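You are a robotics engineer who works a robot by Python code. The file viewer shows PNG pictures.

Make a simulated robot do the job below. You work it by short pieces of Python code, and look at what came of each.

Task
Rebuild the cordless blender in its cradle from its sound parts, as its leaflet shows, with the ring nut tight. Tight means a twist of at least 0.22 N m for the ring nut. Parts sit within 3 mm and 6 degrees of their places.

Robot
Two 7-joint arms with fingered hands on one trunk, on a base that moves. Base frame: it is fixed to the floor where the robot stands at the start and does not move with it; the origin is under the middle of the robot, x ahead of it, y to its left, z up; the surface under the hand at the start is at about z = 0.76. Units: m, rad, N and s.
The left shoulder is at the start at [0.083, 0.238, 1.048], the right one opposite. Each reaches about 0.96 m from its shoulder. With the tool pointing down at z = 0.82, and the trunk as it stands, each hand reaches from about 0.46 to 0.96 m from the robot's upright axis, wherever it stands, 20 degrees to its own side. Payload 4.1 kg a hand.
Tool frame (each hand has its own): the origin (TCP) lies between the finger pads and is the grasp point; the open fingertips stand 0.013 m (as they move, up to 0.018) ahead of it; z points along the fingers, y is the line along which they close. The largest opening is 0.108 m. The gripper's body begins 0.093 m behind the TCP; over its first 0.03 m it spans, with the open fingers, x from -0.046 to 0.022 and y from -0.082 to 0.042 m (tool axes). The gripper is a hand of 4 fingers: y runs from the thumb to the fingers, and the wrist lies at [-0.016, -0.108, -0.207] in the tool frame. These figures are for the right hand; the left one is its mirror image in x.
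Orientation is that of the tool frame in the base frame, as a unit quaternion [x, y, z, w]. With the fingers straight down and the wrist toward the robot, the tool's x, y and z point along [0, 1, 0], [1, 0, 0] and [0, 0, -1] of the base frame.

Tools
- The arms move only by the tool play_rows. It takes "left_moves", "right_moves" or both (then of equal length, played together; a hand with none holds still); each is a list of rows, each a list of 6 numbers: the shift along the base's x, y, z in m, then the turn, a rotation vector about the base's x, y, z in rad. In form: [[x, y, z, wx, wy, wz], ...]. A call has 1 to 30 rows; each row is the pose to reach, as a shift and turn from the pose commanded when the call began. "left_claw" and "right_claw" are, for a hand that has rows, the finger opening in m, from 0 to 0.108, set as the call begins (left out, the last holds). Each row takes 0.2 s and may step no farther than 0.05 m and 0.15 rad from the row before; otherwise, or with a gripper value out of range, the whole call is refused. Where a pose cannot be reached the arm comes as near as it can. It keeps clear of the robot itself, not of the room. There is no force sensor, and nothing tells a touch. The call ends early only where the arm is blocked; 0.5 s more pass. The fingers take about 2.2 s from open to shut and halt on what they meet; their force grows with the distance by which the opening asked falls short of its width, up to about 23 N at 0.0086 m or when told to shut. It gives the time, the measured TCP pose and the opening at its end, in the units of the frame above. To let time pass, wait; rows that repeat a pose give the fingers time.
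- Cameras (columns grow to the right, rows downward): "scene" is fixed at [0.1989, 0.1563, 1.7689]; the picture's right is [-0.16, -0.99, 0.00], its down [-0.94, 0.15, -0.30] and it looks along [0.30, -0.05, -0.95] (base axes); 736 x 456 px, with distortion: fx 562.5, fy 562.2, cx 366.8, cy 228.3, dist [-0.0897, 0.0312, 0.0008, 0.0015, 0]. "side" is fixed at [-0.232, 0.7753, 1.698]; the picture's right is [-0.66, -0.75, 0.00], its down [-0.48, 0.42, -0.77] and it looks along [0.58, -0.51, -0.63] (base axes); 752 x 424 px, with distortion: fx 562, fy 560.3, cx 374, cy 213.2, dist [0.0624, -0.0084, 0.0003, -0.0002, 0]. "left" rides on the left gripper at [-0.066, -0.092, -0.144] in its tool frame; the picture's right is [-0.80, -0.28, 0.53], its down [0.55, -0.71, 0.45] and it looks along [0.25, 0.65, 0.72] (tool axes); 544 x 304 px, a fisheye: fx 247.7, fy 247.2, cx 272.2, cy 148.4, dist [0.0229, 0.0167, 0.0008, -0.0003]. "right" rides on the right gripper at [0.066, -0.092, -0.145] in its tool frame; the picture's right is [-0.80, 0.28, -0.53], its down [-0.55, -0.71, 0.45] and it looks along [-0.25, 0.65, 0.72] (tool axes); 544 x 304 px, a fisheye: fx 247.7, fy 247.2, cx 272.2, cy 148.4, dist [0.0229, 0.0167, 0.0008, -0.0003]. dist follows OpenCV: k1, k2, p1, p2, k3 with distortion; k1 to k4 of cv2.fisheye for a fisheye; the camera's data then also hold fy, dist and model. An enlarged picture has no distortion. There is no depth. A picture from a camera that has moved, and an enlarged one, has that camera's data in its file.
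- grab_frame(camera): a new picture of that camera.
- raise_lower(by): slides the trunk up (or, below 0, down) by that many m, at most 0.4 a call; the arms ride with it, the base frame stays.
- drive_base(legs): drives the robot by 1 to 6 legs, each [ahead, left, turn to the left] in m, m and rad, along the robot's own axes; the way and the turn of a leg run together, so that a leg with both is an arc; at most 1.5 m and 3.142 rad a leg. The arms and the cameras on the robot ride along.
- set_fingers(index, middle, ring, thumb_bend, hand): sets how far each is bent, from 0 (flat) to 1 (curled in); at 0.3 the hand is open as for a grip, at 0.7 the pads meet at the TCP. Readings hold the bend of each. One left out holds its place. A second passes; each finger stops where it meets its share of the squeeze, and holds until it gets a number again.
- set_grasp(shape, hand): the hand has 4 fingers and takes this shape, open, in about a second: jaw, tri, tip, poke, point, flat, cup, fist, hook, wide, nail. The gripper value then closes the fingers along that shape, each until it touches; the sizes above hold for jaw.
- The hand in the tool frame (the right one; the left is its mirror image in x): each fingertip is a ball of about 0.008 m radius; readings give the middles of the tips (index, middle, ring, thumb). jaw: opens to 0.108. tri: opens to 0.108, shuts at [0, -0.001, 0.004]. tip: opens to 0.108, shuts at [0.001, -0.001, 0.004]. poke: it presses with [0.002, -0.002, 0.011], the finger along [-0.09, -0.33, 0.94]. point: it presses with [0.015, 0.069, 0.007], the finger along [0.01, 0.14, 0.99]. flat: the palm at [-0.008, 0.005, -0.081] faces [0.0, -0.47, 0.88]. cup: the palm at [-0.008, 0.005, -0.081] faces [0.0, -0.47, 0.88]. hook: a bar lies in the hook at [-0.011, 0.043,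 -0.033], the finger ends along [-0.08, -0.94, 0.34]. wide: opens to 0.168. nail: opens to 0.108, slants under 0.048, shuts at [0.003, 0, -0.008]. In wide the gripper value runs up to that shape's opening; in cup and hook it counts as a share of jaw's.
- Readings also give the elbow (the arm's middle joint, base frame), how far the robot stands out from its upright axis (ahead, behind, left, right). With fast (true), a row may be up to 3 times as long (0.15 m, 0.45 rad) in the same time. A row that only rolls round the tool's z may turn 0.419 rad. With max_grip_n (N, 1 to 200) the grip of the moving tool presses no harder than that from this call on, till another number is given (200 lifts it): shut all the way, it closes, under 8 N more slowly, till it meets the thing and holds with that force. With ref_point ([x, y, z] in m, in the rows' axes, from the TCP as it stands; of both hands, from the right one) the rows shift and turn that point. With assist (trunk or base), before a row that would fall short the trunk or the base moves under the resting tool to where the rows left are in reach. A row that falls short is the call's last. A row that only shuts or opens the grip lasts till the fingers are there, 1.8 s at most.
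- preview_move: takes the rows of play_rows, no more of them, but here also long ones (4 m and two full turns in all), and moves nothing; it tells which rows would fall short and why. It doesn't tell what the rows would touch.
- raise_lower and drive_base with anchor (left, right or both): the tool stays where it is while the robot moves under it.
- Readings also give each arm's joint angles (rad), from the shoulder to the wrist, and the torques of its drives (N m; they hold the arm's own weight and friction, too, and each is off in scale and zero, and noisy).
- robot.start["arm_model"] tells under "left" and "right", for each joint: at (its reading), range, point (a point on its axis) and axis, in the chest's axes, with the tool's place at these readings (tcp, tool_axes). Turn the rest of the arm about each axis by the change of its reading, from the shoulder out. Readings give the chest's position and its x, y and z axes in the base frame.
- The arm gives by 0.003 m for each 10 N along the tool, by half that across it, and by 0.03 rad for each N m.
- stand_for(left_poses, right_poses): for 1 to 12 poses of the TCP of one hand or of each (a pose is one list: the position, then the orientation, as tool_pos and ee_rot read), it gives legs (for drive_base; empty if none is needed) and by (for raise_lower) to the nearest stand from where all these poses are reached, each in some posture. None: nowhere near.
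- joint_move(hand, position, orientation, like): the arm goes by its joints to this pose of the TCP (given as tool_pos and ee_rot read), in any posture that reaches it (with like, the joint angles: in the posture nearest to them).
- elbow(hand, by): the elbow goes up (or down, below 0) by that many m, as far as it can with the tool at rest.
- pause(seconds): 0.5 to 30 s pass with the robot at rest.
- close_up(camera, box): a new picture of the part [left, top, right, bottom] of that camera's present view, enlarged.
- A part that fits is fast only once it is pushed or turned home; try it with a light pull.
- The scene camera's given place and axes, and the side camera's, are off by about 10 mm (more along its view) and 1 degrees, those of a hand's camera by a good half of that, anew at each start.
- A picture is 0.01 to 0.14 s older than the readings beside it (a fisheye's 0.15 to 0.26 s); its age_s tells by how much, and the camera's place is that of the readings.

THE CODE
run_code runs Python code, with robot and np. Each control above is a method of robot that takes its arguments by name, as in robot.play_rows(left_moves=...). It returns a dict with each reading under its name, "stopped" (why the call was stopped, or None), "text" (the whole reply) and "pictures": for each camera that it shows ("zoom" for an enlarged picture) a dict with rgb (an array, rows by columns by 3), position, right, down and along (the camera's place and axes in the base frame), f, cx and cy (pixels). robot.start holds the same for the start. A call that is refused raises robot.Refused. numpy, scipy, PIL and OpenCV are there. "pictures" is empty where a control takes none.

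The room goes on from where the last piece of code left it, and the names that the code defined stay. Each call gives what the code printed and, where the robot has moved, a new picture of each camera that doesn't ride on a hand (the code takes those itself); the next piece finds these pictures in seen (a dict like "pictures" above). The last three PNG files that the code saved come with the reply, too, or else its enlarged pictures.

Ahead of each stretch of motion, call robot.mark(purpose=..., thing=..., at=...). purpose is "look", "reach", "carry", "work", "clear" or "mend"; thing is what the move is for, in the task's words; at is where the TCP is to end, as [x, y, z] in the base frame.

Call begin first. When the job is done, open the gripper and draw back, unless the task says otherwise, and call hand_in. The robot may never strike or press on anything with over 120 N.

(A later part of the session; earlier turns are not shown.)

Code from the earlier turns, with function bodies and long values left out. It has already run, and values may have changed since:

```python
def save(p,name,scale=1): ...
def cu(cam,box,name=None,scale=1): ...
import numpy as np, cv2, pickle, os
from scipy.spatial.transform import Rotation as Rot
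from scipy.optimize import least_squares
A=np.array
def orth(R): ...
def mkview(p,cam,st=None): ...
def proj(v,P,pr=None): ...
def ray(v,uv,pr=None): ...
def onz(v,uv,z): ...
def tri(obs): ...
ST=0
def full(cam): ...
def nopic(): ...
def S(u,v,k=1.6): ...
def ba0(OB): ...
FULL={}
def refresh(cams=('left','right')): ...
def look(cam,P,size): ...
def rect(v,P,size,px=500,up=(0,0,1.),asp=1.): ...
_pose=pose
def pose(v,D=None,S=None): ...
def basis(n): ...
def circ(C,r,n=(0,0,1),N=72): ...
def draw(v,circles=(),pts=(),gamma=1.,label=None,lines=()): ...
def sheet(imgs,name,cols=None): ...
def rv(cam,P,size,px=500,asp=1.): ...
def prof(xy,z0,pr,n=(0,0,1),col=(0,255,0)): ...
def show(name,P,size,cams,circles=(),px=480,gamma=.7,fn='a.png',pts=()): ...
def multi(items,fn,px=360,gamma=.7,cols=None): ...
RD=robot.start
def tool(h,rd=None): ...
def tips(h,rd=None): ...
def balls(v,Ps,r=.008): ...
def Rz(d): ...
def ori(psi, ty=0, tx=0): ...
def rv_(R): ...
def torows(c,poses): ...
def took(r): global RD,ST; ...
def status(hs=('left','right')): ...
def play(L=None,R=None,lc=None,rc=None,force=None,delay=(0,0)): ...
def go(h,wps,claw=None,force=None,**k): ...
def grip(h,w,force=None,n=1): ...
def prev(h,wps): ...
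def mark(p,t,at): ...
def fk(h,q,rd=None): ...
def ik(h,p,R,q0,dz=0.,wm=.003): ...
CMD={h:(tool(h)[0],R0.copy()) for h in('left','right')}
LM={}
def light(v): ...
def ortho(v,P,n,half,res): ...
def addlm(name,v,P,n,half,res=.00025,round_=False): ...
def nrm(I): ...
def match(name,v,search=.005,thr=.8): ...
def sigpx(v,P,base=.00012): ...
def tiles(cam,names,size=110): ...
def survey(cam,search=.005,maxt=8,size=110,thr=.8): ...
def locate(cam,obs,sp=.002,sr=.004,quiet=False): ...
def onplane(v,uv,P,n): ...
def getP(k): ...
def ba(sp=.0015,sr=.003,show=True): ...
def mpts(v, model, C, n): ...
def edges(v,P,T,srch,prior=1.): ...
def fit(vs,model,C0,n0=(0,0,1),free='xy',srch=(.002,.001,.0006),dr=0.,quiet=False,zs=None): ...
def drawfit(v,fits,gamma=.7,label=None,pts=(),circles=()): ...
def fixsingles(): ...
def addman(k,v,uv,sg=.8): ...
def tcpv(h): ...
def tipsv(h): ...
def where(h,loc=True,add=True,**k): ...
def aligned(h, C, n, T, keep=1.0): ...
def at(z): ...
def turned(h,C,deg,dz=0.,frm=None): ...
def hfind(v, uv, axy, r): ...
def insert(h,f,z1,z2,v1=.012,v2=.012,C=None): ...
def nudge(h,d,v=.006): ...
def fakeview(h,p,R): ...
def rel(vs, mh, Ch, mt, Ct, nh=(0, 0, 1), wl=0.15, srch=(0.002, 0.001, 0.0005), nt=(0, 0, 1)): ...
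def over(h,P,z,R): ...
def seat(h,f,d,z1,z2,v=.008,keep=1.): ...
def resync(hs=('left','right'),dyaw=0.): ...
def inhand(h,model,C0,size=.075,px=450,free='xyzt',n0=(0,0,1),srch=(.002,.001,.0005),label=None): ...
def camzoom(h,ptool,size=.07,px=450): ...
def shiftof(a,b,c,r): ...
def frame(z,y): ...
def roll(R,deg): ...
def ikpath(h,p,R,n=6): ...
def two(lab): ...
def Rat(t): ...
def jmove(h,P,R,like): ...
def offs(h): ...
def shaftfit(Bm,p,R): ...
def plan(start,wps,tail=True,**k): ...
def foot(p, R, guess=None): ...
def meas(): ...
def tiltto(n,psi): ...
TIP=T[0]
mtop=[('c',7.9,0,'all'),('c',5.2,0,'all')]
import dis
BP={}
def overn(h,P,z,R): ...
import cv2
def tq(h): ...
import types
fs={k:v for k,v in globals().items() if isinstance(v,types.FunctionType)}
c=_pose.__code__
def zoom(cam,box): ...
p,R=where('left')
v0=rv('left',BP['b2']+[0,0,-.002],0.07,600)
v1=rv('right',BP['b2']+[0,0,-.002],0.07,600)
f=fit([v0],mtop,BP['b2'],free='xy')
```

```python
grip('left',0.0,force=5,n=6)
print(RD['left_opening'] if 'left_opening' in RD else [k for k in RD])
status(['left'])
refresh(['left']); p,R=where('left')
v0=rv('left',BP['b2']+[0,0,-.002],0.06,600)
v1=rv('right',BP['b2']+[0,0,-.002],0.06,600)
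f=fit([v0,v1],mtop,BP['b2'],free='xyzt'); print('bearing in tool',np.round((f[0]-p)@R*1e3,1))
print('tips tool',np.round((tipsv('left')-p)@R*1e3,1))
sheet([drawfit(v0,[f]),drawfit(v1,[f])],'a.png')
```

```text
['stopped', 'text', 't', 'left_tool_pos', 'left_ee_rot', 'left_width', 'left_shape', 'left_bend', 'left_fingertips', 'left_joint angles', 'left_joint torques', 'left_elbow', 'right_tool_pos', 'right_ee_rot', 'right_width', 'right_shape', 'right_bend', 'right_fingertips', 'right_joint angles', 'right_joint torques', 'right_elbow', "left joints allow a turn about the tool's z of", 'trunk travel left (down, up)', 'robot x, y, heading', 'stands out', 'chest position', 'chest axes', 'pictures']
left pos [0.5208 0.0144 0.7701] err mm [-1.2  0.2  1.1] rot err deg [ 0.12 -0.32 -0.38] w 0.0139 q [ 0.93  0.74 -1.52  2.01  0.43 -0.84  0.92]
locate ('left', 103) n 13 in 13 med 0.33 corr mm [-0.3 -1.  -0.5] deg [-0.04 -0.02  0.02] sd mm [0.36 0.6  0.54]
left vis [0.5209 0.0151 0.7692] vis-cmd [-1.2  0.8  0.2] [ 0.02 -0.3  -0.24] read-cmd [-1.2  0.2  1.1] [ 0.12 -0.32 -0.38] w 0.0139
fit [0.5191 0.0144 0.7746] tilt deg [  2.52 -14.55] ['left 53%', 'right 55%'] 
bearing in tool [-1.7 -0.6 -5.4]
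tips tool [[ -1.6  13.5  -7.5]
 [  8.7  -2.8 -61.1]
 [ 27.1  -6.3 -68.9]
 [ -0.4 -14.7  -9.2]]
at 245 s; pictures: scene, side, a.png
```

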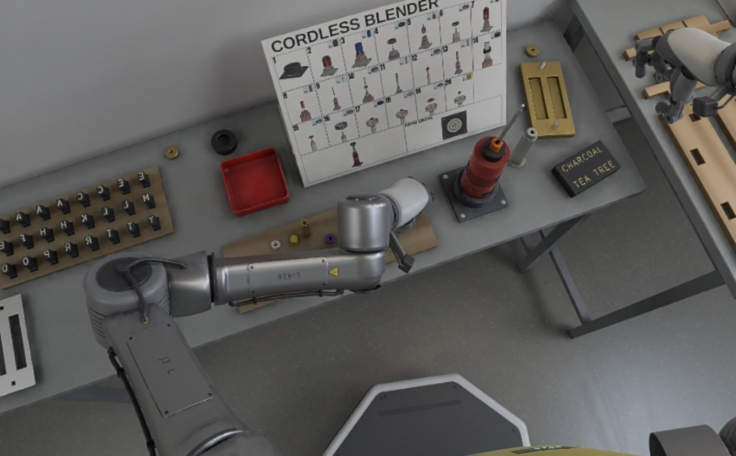

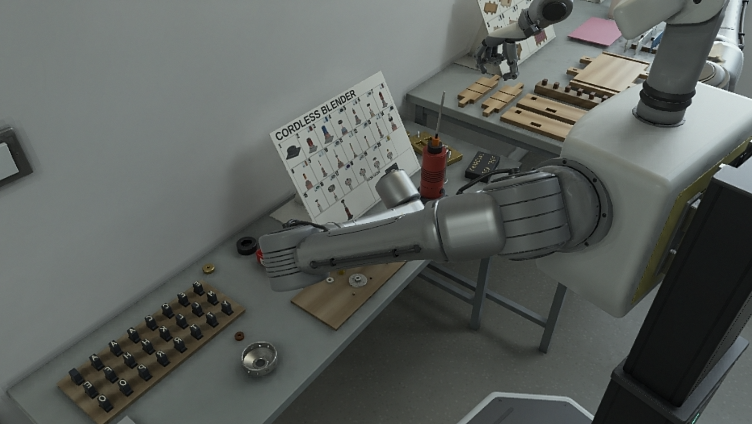

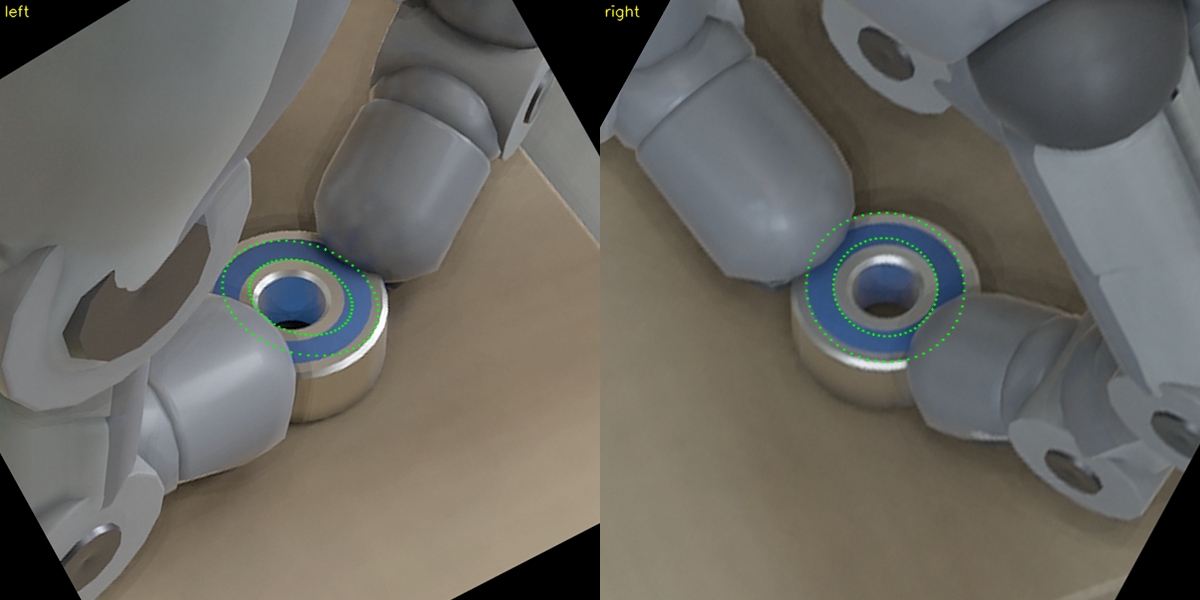

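```python
def raysof(v,uv):
    p,R=pose(v); d=np.c_[(uv[:,0]-v['cx'])/v['f'],(uv[:,1]-v['cy'])/v['fy'],np.ones(len(uv))]@R.T
    return p,d/np.linalg.norm(d,axis=1)[:,None]
def maskedge(v,score,thr):
    s=cv2.GaussianBlur(score(v['rgb'].astype(np.float32)),(0,0),1.0)
    s=cv2.resize(s,None,fx=2,fy=2,interpolation=cv2.INTER_LINEAR)
    cs,_=cv2.findContours((s>thr).astype(np.uint8),cv2.RETR_LIST,cv2.CHAIN_APPROX_NONE)
    cs=[c[:,0].astype(float) for c in cs if len(c)>60]
    return (np.concatenate(cs)[::3]+.5)/2-.5
blue=lambda a:(a[...,2]-a[...,0])/(a.sum(-1)+20)
def ringfit(vs,rs,C0,n0=(0,0,1),free='xyzt',score=blue,thr=.11,sc=(1.,.4,.12),quiet=False):
    C0=A(C0,float); n0=A(n0,float)/np.linalg.norm(n0); RY=[]
    for v in vs:
        v['uv']=maskedge(v,score,thr); RY.append(raysof(v,v['uv']))
    def geo(x):
        C=C0+A([x[0]*('x' in free),x[1]*('y' in free),x[2]*('z' in free)])*1e-3
        n=n0+A([x[3],x[4],0])*.05*('t' in free); return C,n/np.linalg.norm(n)
    def rs_(x):
        C,n=geo(x); o=[]
        for p,d in RY:
            X=p+d*(((C-p)@n)/(d@n))[:,None]; rho=np.linalg.norm(X-C,axis=1)*1e3
            e=rho[:,None]-A(rs)[None]; o.append(e[np.arange(len(e)),np.abs(e).argmin(1)])
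        return np.r_[np.concatenate(o),x*1e-3]
    x=np.zeros(5)
    for s in sc: x=least_squares(rs_,x,loss='cauchy',f_scale=s).x
    C,n=geo(x); e=rs_(x)
    if not quiet: print('ring',np.round(C,4),'tilt',np.round(np.degrees(n[:2]),1),'inl %d/%d'%((np.abs(e)<.15).sum(),len(e)))
    return C,n,[('c',r,0,'all') for r in rs]
BR=[7.84,5.2]
mark('carry','bearing',at(0.972))
nudge('left',[0,0,.014],v=.006)
refresh(['left']); p,R=where('left'); C=BP['b2']+[0,0,.013]
v0=rv('left',C,0.05,600); v1=rv('right',C,0.05,600)
f=ringfit([v0,v1],BR,C); print('bearing in tool',np.round((f[0]-p)@R*1e3,1))
print('tips tool',np.round((tipsv('left')-p)@R*1e3,1))
sheet([drawfit(v0,[f]),drawfit(v1,[f])],'a.png')
```

```text
locate ('left', 104) n 15 in 15 med 0.58 corr mm [ 0.2  0.1 -1.1] deg [0.09 0.02 0.09] sd mm [0.29 0.55 0.52]
left vis [0.521  0.0148 0.7821] vis-cmd [-1.   0.6 -0.9] [ 0.02 -0.32 -0.25] read-cmd [-1.2  1.2 -1. ] [ 0.12 -0.32 -0.38] w 0.0135
ring [0.5195 0.0155 0.7854] tilt [-10.4   7.1] inl 477/1145
bearing in tool [-0.7 -1.5 -3.3]
tips tool [[ -3.3  13.2  -7.4]
 [  9.5  -2.7 -61.9]
 [ 27.1  -6.3 -68.9]
 [ -0.4 -14.7  -9.2]]
at 247 s; pictures: scene, side, a.png
```

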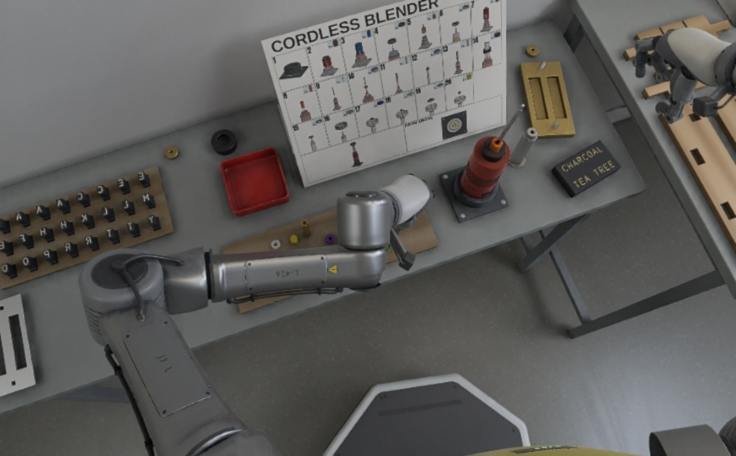

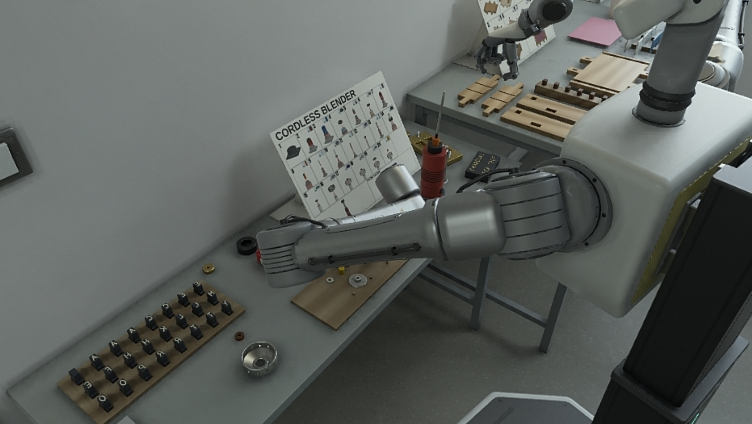

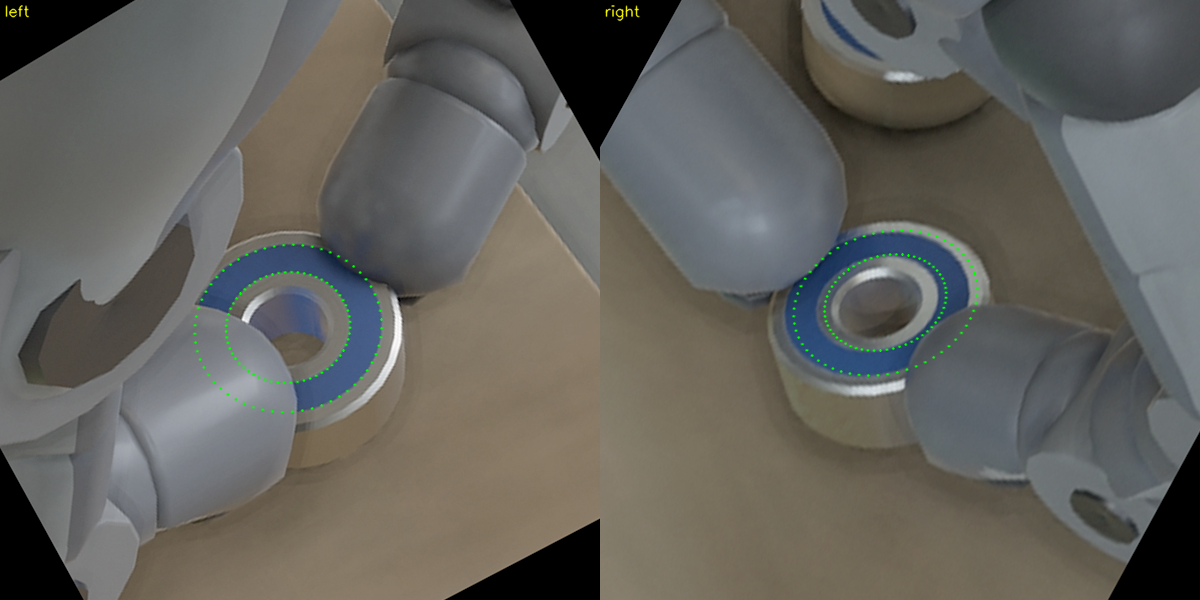

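```python
LM['b2']['on']=False
refresh(['right']); where('right')
def seeb(C,n=(0,0,1),size=.05,cams=('left','right'),h='left',show_=True):
    vs=[v for v in (rv(c,C,size,600) for c in cams) if v is not None]
    f=ringfit(vs,BR,C,n); p,R=tcpv(h)
    print('in tool',np.round((f[0]-p)@R*1e3,2),'n tool deg',np.round(np.degrees((f[1]@R)[:2]),1))
    if show_: sheet([drawfit(v,[f]) for v in vs],'a.png')
    return f,vs
f,vs=seeb(f[0],f[1])
took(robot.pause(seconds=2.0))
refresh(['left','right']); where('left'); where('right')
f,vs=seeb(f[0],f[1])
print('tips tool',np.round((tipsv('left')-tcpv('left')[0])@tcpv('left')[1]*1e3,1))
```

```text
locate ('right', 104) n 27 in 27 med 0.30 corr mm [ 0.8 -0.2  0.3] deg [0.07 0.1  0.05] sd mm [0.52 0.24 0.36]
right vis [ 0.5746 -0.3282  1.0592] vis-cmd [-1.3  1.7 -1.2] [-0.02  0.3  -0.63] read-cmd [-0.9  2.  -0.5] [-0.03  0.32 -0.65] w 0.0458
ring [0.5188 0.0157 0.7862] tilt [-10.   8.] inl 605/1137
in tool [-1.13 -2.08 -4.13] n tool deg [ -2.3 -12.3]
locate ('left', 105) n 15 in 15 med 0.49 corr mm [ 0.5  0.5 -0.8] deg [0.1  0.04 0.1 ] sd mm [0.28 0.54 0.51]
left vis [0.5212 0.0152 0.7823] vis-cmd [-0.8  0.9 -0.7] [ 0.03 -0.3  -0.26] read-cmd [-1.3  1.2 -1.1] [ 0.12 -0.32 -0.38] w 0.0129
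locate ('right', 105) n 27 in 27 med 0.29 corr mm [ 0.8 -0.2  0.3] deg [0.07 0.09 0.05] sd mm [0.52 0.24 0.37]
right vis [ 0.5746 -0.3281  1.0592] vis-cmd [-1.3  1.8 -1.2] [-0.01  0.29 -0.62] read-cmd [-0.9  2.1 -0.5] [-0.03  0.32 -0.65] w 0.0458
ring [0.5191 0.016  0.7864] tilt [-10.5   6.9] inl 632/1156
in tool [-1.15 -1.97 -4.1 ] n tool deg [ -3.4 -11.9]
tips tool [[ -2.4  14.2  -7.7]
 [  9.5  -2.7 -61.9]
 [ 27.1  -6.3 -68.9]
 [ -0.4 -14.7  -9.2]]
at 249 s; pictures: scene, side, a.png
```

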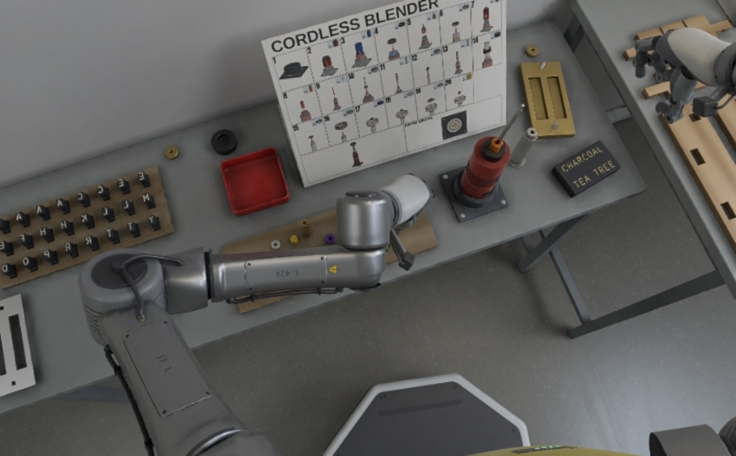

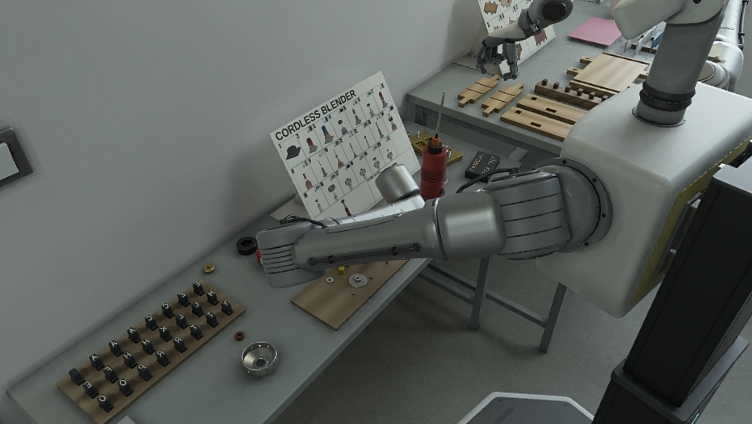

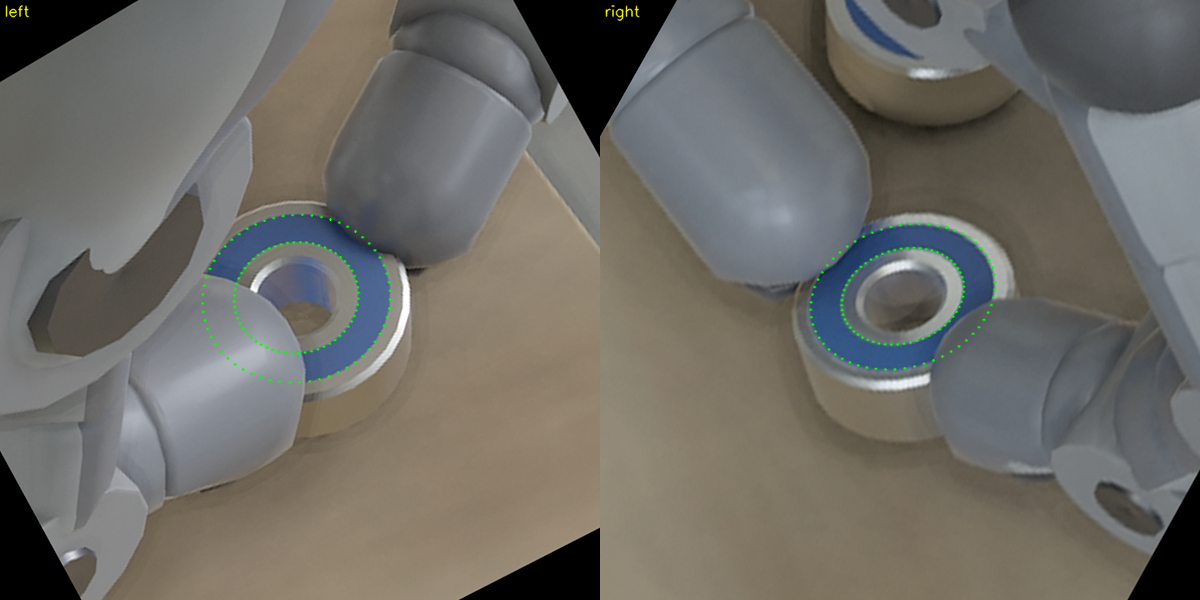

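```python
FB=f
refresh(['scene','side'])
msh=[('s',2.3,-9.5,-1.5),('s',3,-45,-13),('s',3,-100,-47)]
ns=A([-0.053,-0.047,1.])
vs=[rv(c,TIP-[0,0,.05],0.13,900,) for c in ('right','scene','side')]
fs_=fit(vs,msh,TIP,ns,free='xyt',srch=(.002,.001,.0005))
vt=[rv(c,fs_[0]-[0,0,.006],0.03,400) for c in ('right','scene','side')]
sheet([drawfit(v,[fs_],pts=[fs_[0]]) for v in vt],'a.png',cols=3)
print(fs_[0]+fs_[1]*(0.9653-fs_[0][2])/fs_[1][2])
```

```text
fit [ 0.5586 -0.1238  1.0914] tilt deg [-3.32 -2.4 ] ['right 93%', 'scene 86%', 'side 63%'] 
[ 0.5659 -0.1185  0.9653]
at 249 s; pictures: a.png
```

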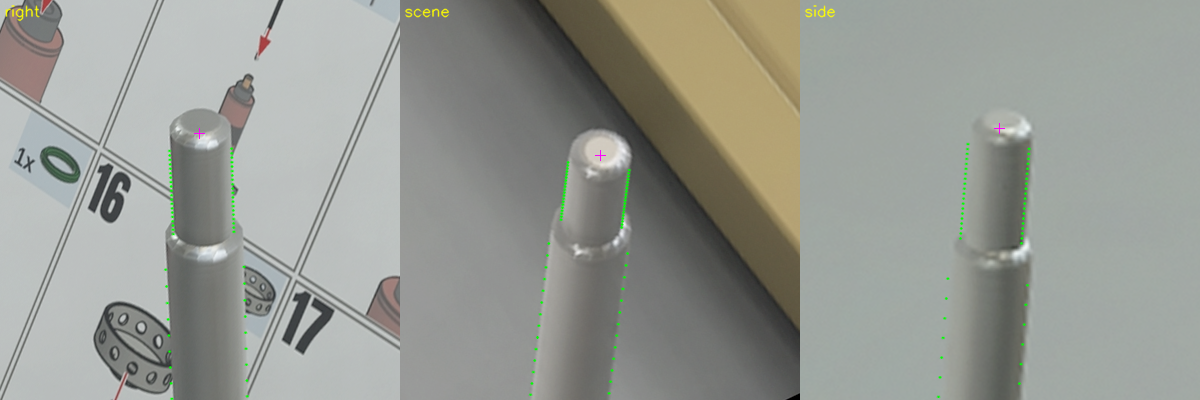

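```python
def nrmz(n): n=A(n,float); return n/np.linalg.norm(n)
def qbetween(a,b):
    a=nrmz(a); b=nrmz(b); w=np.cross(a,b); s=np.linalg.norm(w)
    return Rot.from_rotvec(w/s*np.arctan2(s,a@b)).as_matrix() if s>1e-9 else np.eye(3)
def posefor(h,C,n,T,nt=(0,0,1),dpsi=0.,frm=None):
    p,R=frm or CMD[h]; Q=Rot.from_rotvec(nrmz(nt)*np.radians(dpsi)).as_matrix()@qbetween(n,nt)
    return A(T,float)+Q@(p-C),Q@R
TIP=A([0.5586,-0.1238,1.0925]); NS=fs_[1]
nh=nrmz(NS*.6+A([0,0,.4]))
W=posefor('left',FB[0],FB[1],TIP+nh*.017,nh,dpsi=8)
wps=[(CMD['left'][0]+[0,0,.08],CMD['left'][1]),(A([0.535,-0.03,1.10]),W[1]),(W[0]+[-.003,.02,.025],W[1]),(W[0]+[0,0,.012],W[1]),W]
prev('left',wps)
go('left',wps,v=.035,blend=.03)
refresh(['left','right','scene','side']); where('left')
f,vs=seeb(TIP+nh*.017,nh,size=.06)
```

```text
every row is in reach
left fingertips at the last pose, as now bent (base frame): [[0.57, -0.136, 1.11], [0.573, -0.123, 1.166], [0.584, -0.108, 1.173], [0.549, -0.116, 1.117]]
locate ('left', 106) n 12 in 12 med 0.27 corr mm [-0.2 -0.4 -1. ] deg [ 0.08  0.04 -0.01] sd mm [1.04 0.58 0.41]
left vis [ 0.5601 -0.1251  1.1034] vis-cmd [-0.5 -0.1 -2.1] [-0.19 -0.09 -0.41] read-cmd [ 0.   0.3 -0.5] [-0.27 -0.04 -0.55] w 0.0111
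ring [ 0.5585 -0.1252  1.1074] tilt [-5.5 -1.8] inl 600/794
in tool [-1.23 -1.91 -3.67] n tool deg [ -6.2 -14.1]
at 253 s; pictures: scene, side, a.png
```

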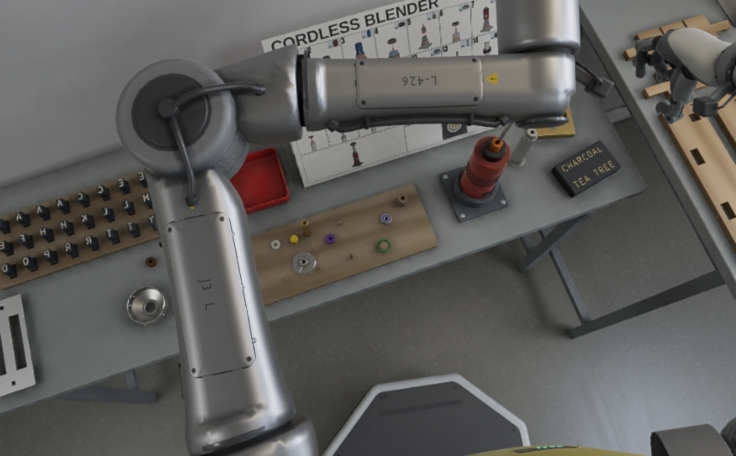

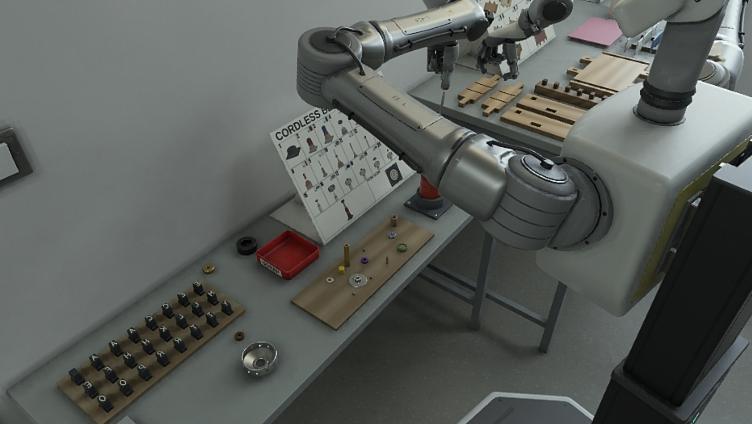

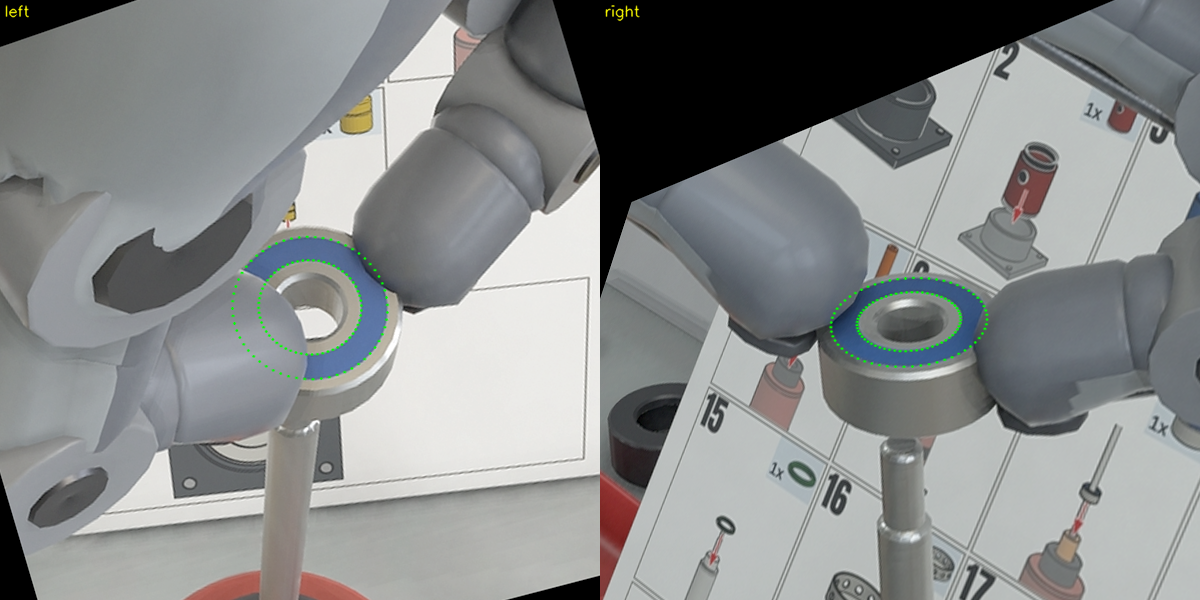

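```python
vsd=rv('side',TIP+[0,0,.004],0.06,600)
mshaft=[('s',2.3,-9.5,-1.5),('s',3,-28,-13)]
vs3=vs+[vsd]
fsh=fit(vs3,mshaft,TIP,NS,free='xy',srch=(.002,.001,.0005))
for v in vs3:
    a=fit([v],mshaft,TIP,NS,free='xy',srch=(.002,.001,.0005))
mbs=[('s',9.5,-7,-1),('c',9.4,-7.6,'near')]
fb2=fit([vsd],mbs,f[0],f[1],free='xy')
sheet([drawfit(v,[f,fsh,(f[0],f[1],mbs)],pts=[fsh[0],f[0]-f[1]*.008]) for v in vs3],'a.png',cols=3)
print('bottom',f[0]-f[1]*.008,'tip',fsh[0])
```

```text
fit [ 0.5584 -0.124   1.0925] tilt deg [-3.32 -2.4 ] ['left 51%', 'right 76%', 'side 76%'] 
fit [ 0.5586 -0.1238  1.0925] tilt deg [-3.32 -2.4 ] ['left 35%'] 
fit [ 0.56   -0.1211  1.0925] tilt deg [-3.32 -2.4 ] ['right 80%'] 
fit [ 0.5584 -0.1238  1.0925] tilt deg [-3.32 -2.4 ] ['side 12%'] 
fit [ 0.5576 -0.1255  1.1074] tilt deg [-5.48 -1.76] ['side 58%'] 
bottom [ 0.5592 -0.125   1.0995] tip [ 0.5584 -0.124   1.0925]
at 253 s; pictures: a.png
```

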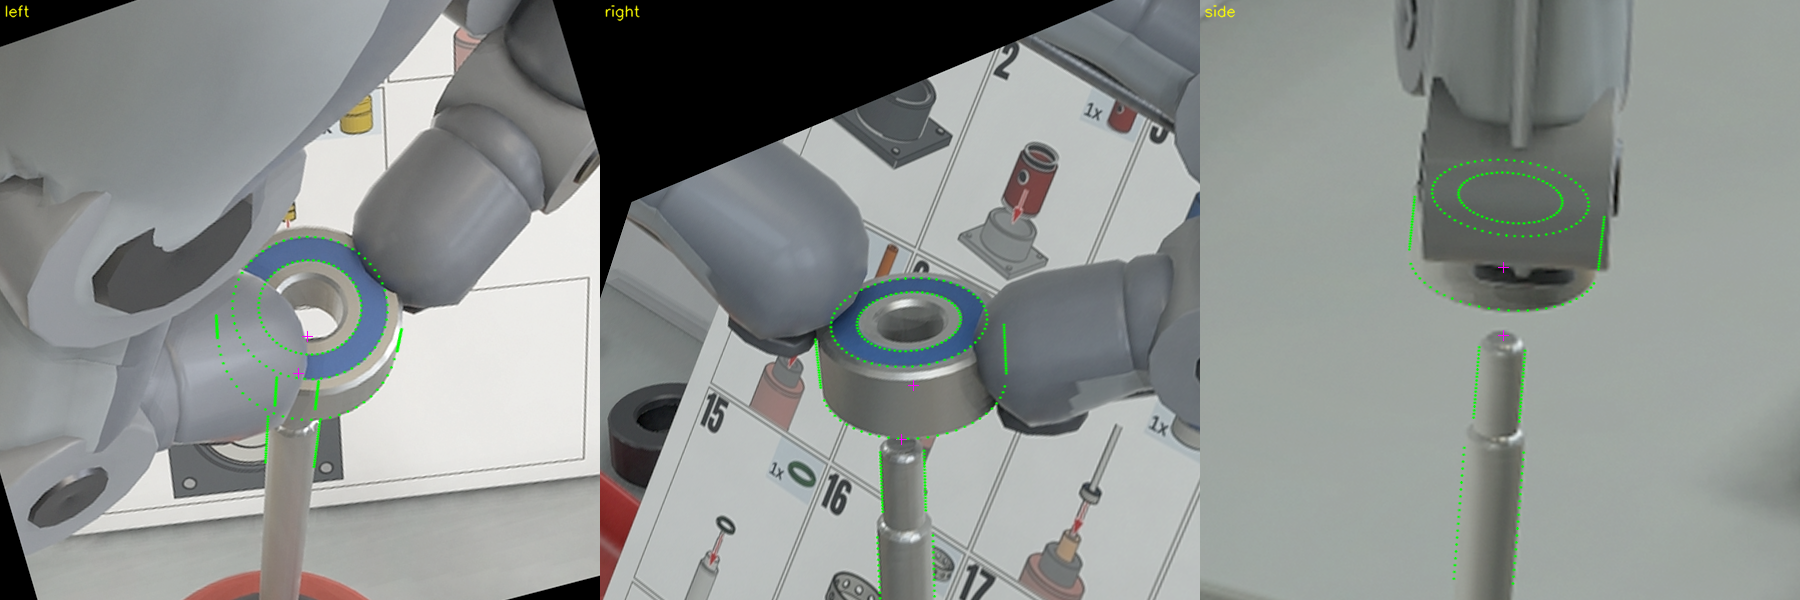

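```python
TIP=fsh[0]; Bc=f[0]-f[1]*.008
w1=posefor('left',Bc,f[1],TIP+NS*.003,NS); w2=posefor('left',Bc,f[1],TIP-NS*.0085,NS)
t0=tq('left'); go('left',[w1,w2],v=.004,blend=.001); print('dtq',np.round(tq('left')-t0,2))
refresh(['left','right','side']); where('left')
f,vs=seeb(TIP-NS*.0005,NS,size=.045)
print(RD['left_width'])
```

```text
dtq [-0.28  0.02  0.14 -1.14  0.07 -0.12 -0.03]
locate ('left', 107) n 12 in 12 med 0.21 corr mm [ 0.7 -1.2 -1.3] deg [-0.01  0.    0.06] sd mm [1.01 0.57 0.4 ]
left vis [ 0.5598 -0.1237  1.0885] vis-cmd [-0.6  0.1 -1.6] [-0.28 -0.11 -0.55] read-cmd [-0.9 -0.1 -1.3] [-0.37 -0.06 -0.65] w 0.011
ring [ 0.5583 -0.1238  1.0924] tilt [-3.3 -2.3] inl 830/1056
in tool [-1.24 -1.98 -3.57] n tool deg [ -6.2 -14.1]
0.011
at 255 s; pictures: scene, side, a.png
```

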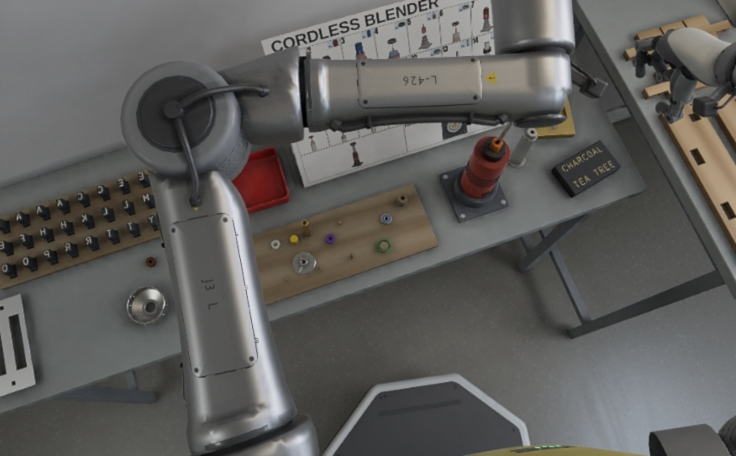

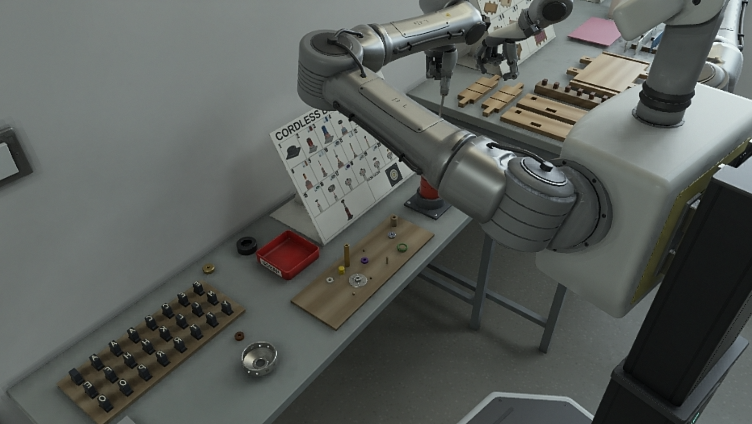

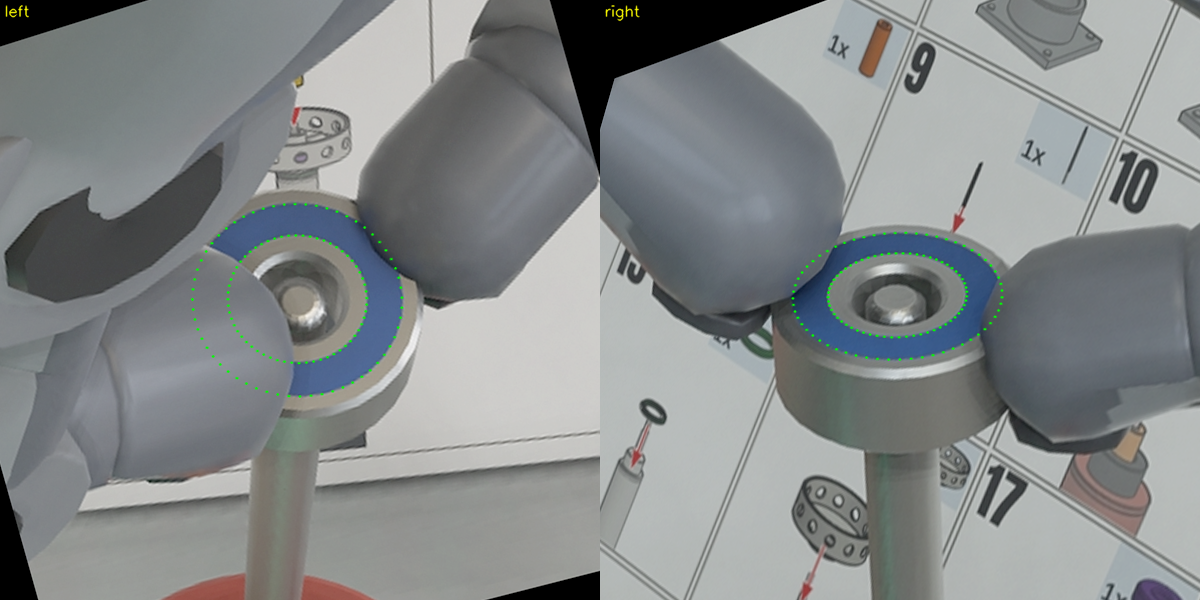

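```python
w1=posefor('left',f[0],f[1],TIP-NS*.018,NS)
t0=tq('left'); go('left',[w1],v=.005); print('dtq',np.round(tq('left')-t0,2))
refresh(['left','right','side']); where('left')
f,vs=seeb(TIP-NS*.018,NS,size=.08)
print(RD['left_width'])
```

```text
dtq [ 0.98 -0.58 -0.36  0.34  0.1  -0.02 -0.04]
locate ('left', 108) n 11 in 11 med 0.19 corr mm [ 0.3 -0.4 -0.8] deg [0.07 0.01 0.1 ] sd mm [0.94 0.67 0.38]
left vis [ 0.5606 -0.1234  1.0705] vis-cmd [-0.9 -0.1 -1.6] [-0.31 -0.17 -0.51] read-cmd [-1.9 -0.1 -0.5] [-0.43 -0.07 -0.65] w 0.0106
ring [ 0.5591 -0.1235  1.0747] tilt [-3.8 -2. ] inl 335/530
in tool [-1.28 -2.03 -3.77] n tool deg [ -6.2 -14.6]
0.0106
at 257 s; pictures: scene, side, a.png
```

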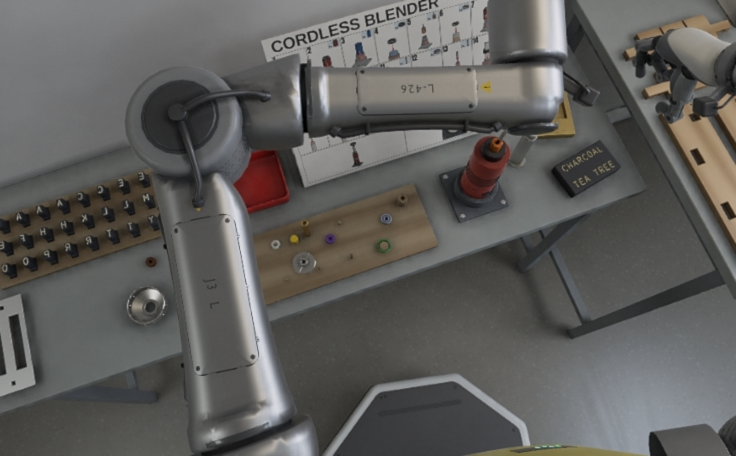

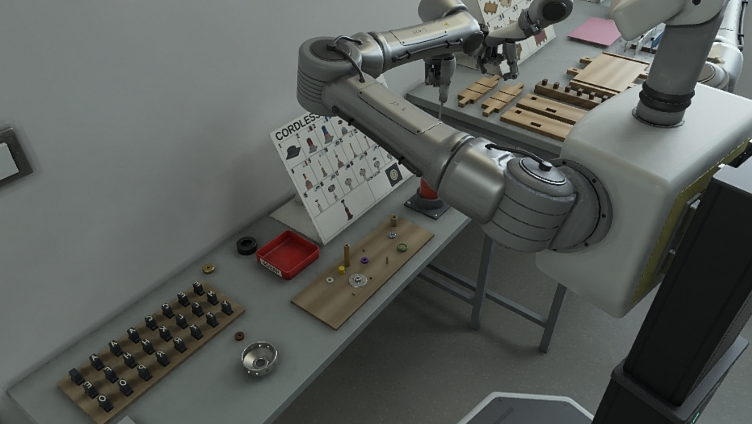

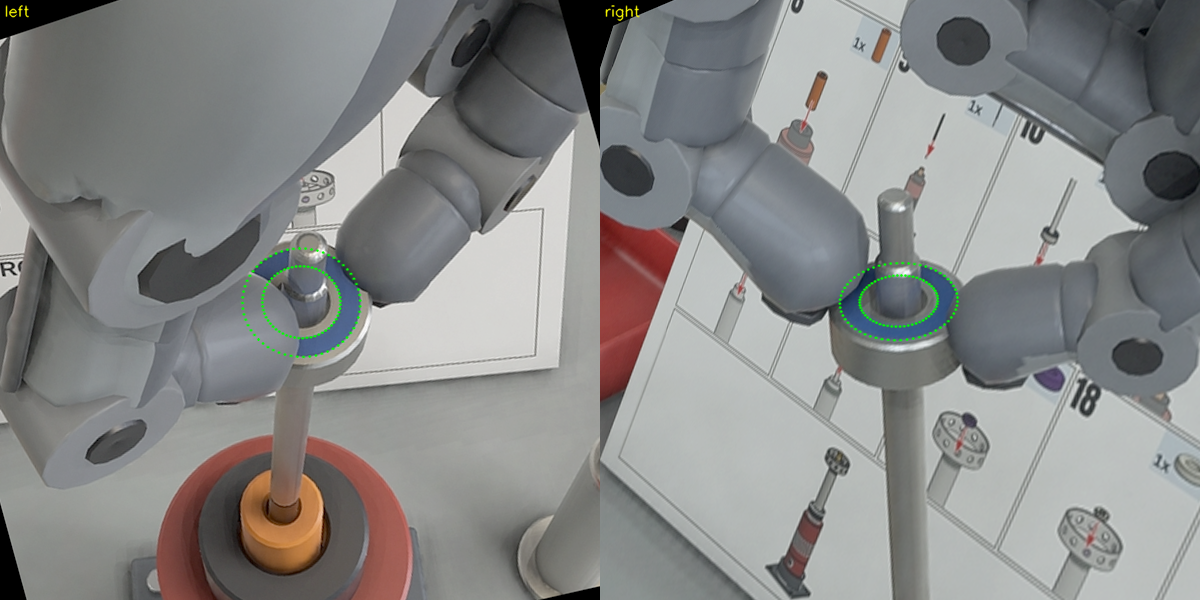

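```python
Cm=f[0]-f[1]*.004; p0,R0=CMD['left']
def lean(T,deg):
    Q=Rot.from_rotvec(R0[:,1]*np.radians(deg)).as_matrix(); return A(T)+Q@(p0-Cm),Q@R0
sg=1 if (lean(Cm,20)[1][:,2]@R0[:,0])<0 else -1   # body leans to +x of the tool
def onsh(z): return Cm+(A([0.5665,-0.1184,0.9693])-Cm)*(Cm[2]-z)/(Cm[2]-0.9693)
wps=[lean(onsh(1.058),sg*8),lean(onsh(1.035),sg*24),lean(onsh(0.985),sg*24),lean(onsh(0.9715),sg*24)]
print(sg,[np.round(w[1].T@A([0,0,1.]),2) for w in wps])
r=prev('left',wps)
```

```text
-1 [array([-0.17, -0.24, -0.96]), array([-0.43, -0.24, -0.87]), array([-0.43, -0.24, -0.87]), array([-0.43, -0.24, -0.87])]
every row is in reach
left fingertips at the last pose, as now bent (base frame): [[0.58, -0.127, 0.976], [0.598, -0.097, 1.022], [0.609, -0.08, 1.022], [0.561, -0.107, 0.983]]
at 257 s; pictures: scene, side
```

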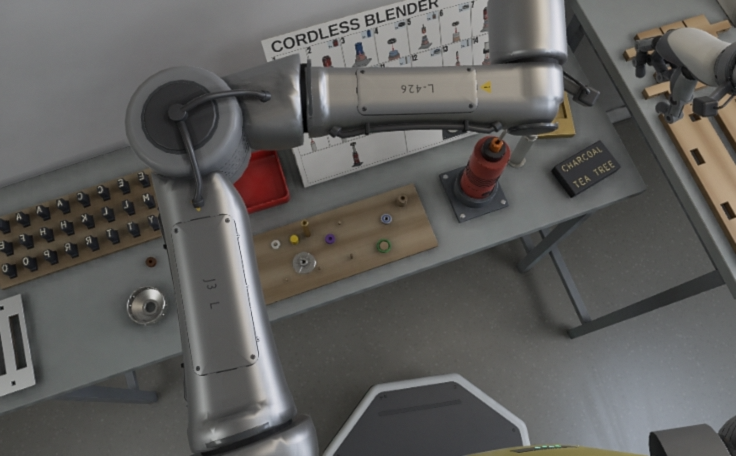

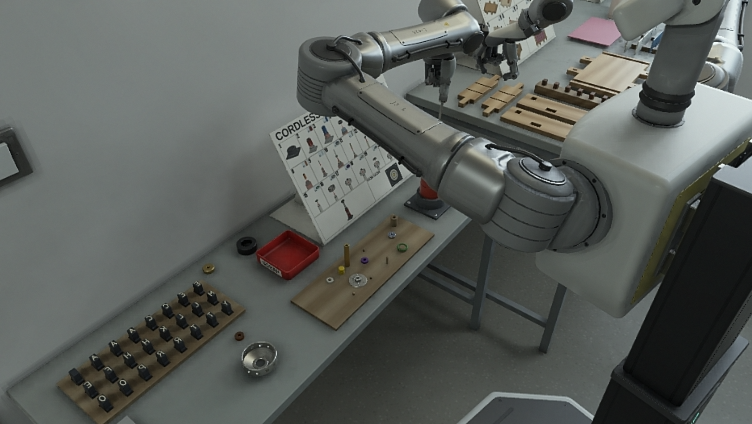

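```python
def onsh2(z,s): a=onsh(z); return a+(A([0.5668,-0.1184,z])-a)*s
wps=[lean(onsh2(1.058,.3),sg*9),lean(onsh2(1.038,.7),sg*26),lean(onsh2(1.025,.7),sg*26)]
t0=tq('left'); go('left',wps,v=.008,w=.05,blend=.008); print('dtq',np.round(tq('left')-t0,2))
refresh(['left','right','side']); where('left')
f,vs=seeb(onsh2(1.029,.7),(0,0,1),size=.07)
print(RD['left_width'])
sheet([drawfit(v,[f]) for v in vs]+[draw(rv(c,at(1.04),.2,600),gamma=.7) for c in ('left','right')],'a.png',cols=2)
```

```text
dtq [ 0.49 -0.95  0.23  2.49  0.22  0.36  0.03]
locate ('left', 109) n 10 in 10 med 0.19 corr mm [ 0.1 -0.8 -1. ] deg [ 0.01 -0.03  0.03] sd mm [0.89 0.59 0.32]
left vis [ 0.5678 -0.117   1.0239] vis-cmd [-0.3  1.5 -1.6] [-0.39 -0.17 -0.28] read-cmd [-0.6  1.9 -0.9] [-0.42 -0.14 -0.36] w 0.0107
ring [ 0.5672 -0.1161  1.0278] tilt [-0.  8.] inl 394/606
in tool [-1.44 -1.88 -3.23] n tool deg [-20.4 -18.3]
0.0107
at 259 s; pictures: scene, side, a.png
```

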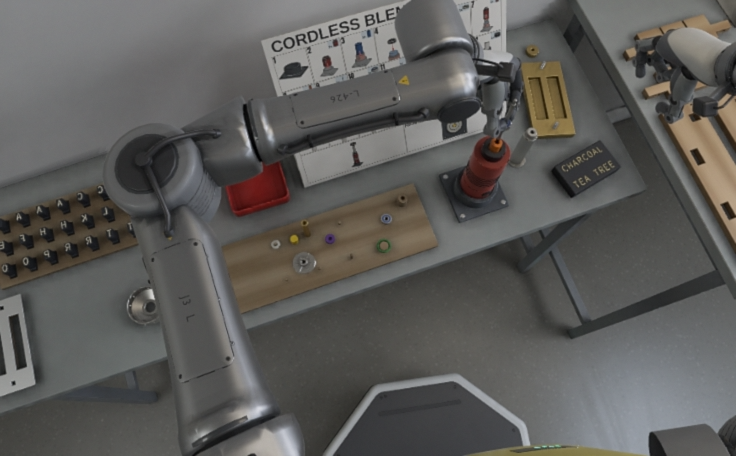

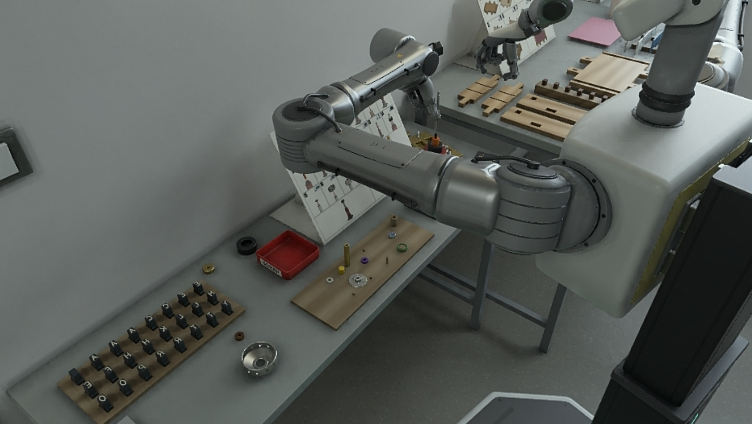

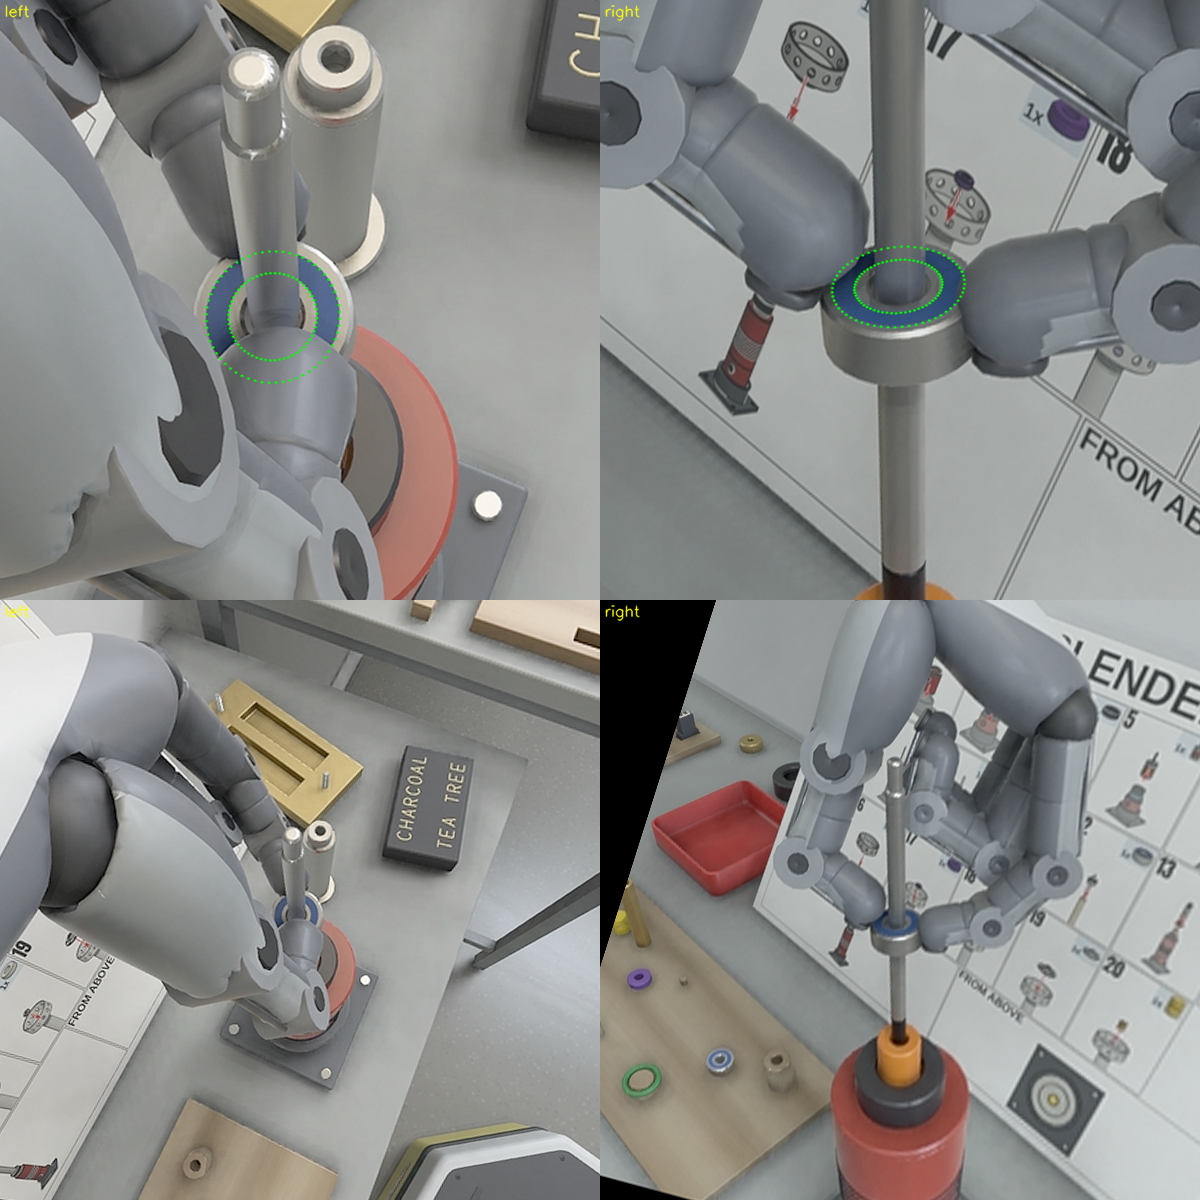

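```python
p0,R0=CMD['left']; d=A([0.5670,-0.1181,0.976])-f[0]
t0=tq('left'); go('left',[(p0+d*A([1,1,.6]),R0),(p0+d,R0)],v=.012,blend=.01); print('dtq',np.round(tq('left')-t0,2))
refresh(['left','right','side']); where('left')
f,vs=seeb(A([0.567,-0.1181,0.976]),f[1],size=.07)
print(RD['left_width'])
sheet([drawfit(v,[f]) for v in vs]+[draw(rv(c,at(1.02),.22,600),gamma=.7) for c in ('left','right')],'a.png',cols=2)
```

```text
dtq [ 0.08 -0.05 -0.16  0.79 -0.03  0.16 -0.03]
locate ('left', 110) n 10 in 10 med 0.26 corr mm [ 1.7 -0.6  1.9] deg [0.04 0.15 0.18] sd mm [0.55 0.32 0.26]
left vis [ 0.5684 -0.1202  0.9724] vis-cmd [ 0.6  0.3 -1.4] [-0.36 -0.05 -0.28] read-cmd [-1.3 -0.3 -1.7] [-0.42 -0.14 -0.36] w 0.0107
ring [ 0.5678 -0.1192  0.9756] tilt [-1.4  6.1] inl 295/698
in tool [-1.04 -1.84 -2.68] n tool deg [-22.6 -18.2]
0.0107
at 261 s; pictures: scene, side, a.png
```

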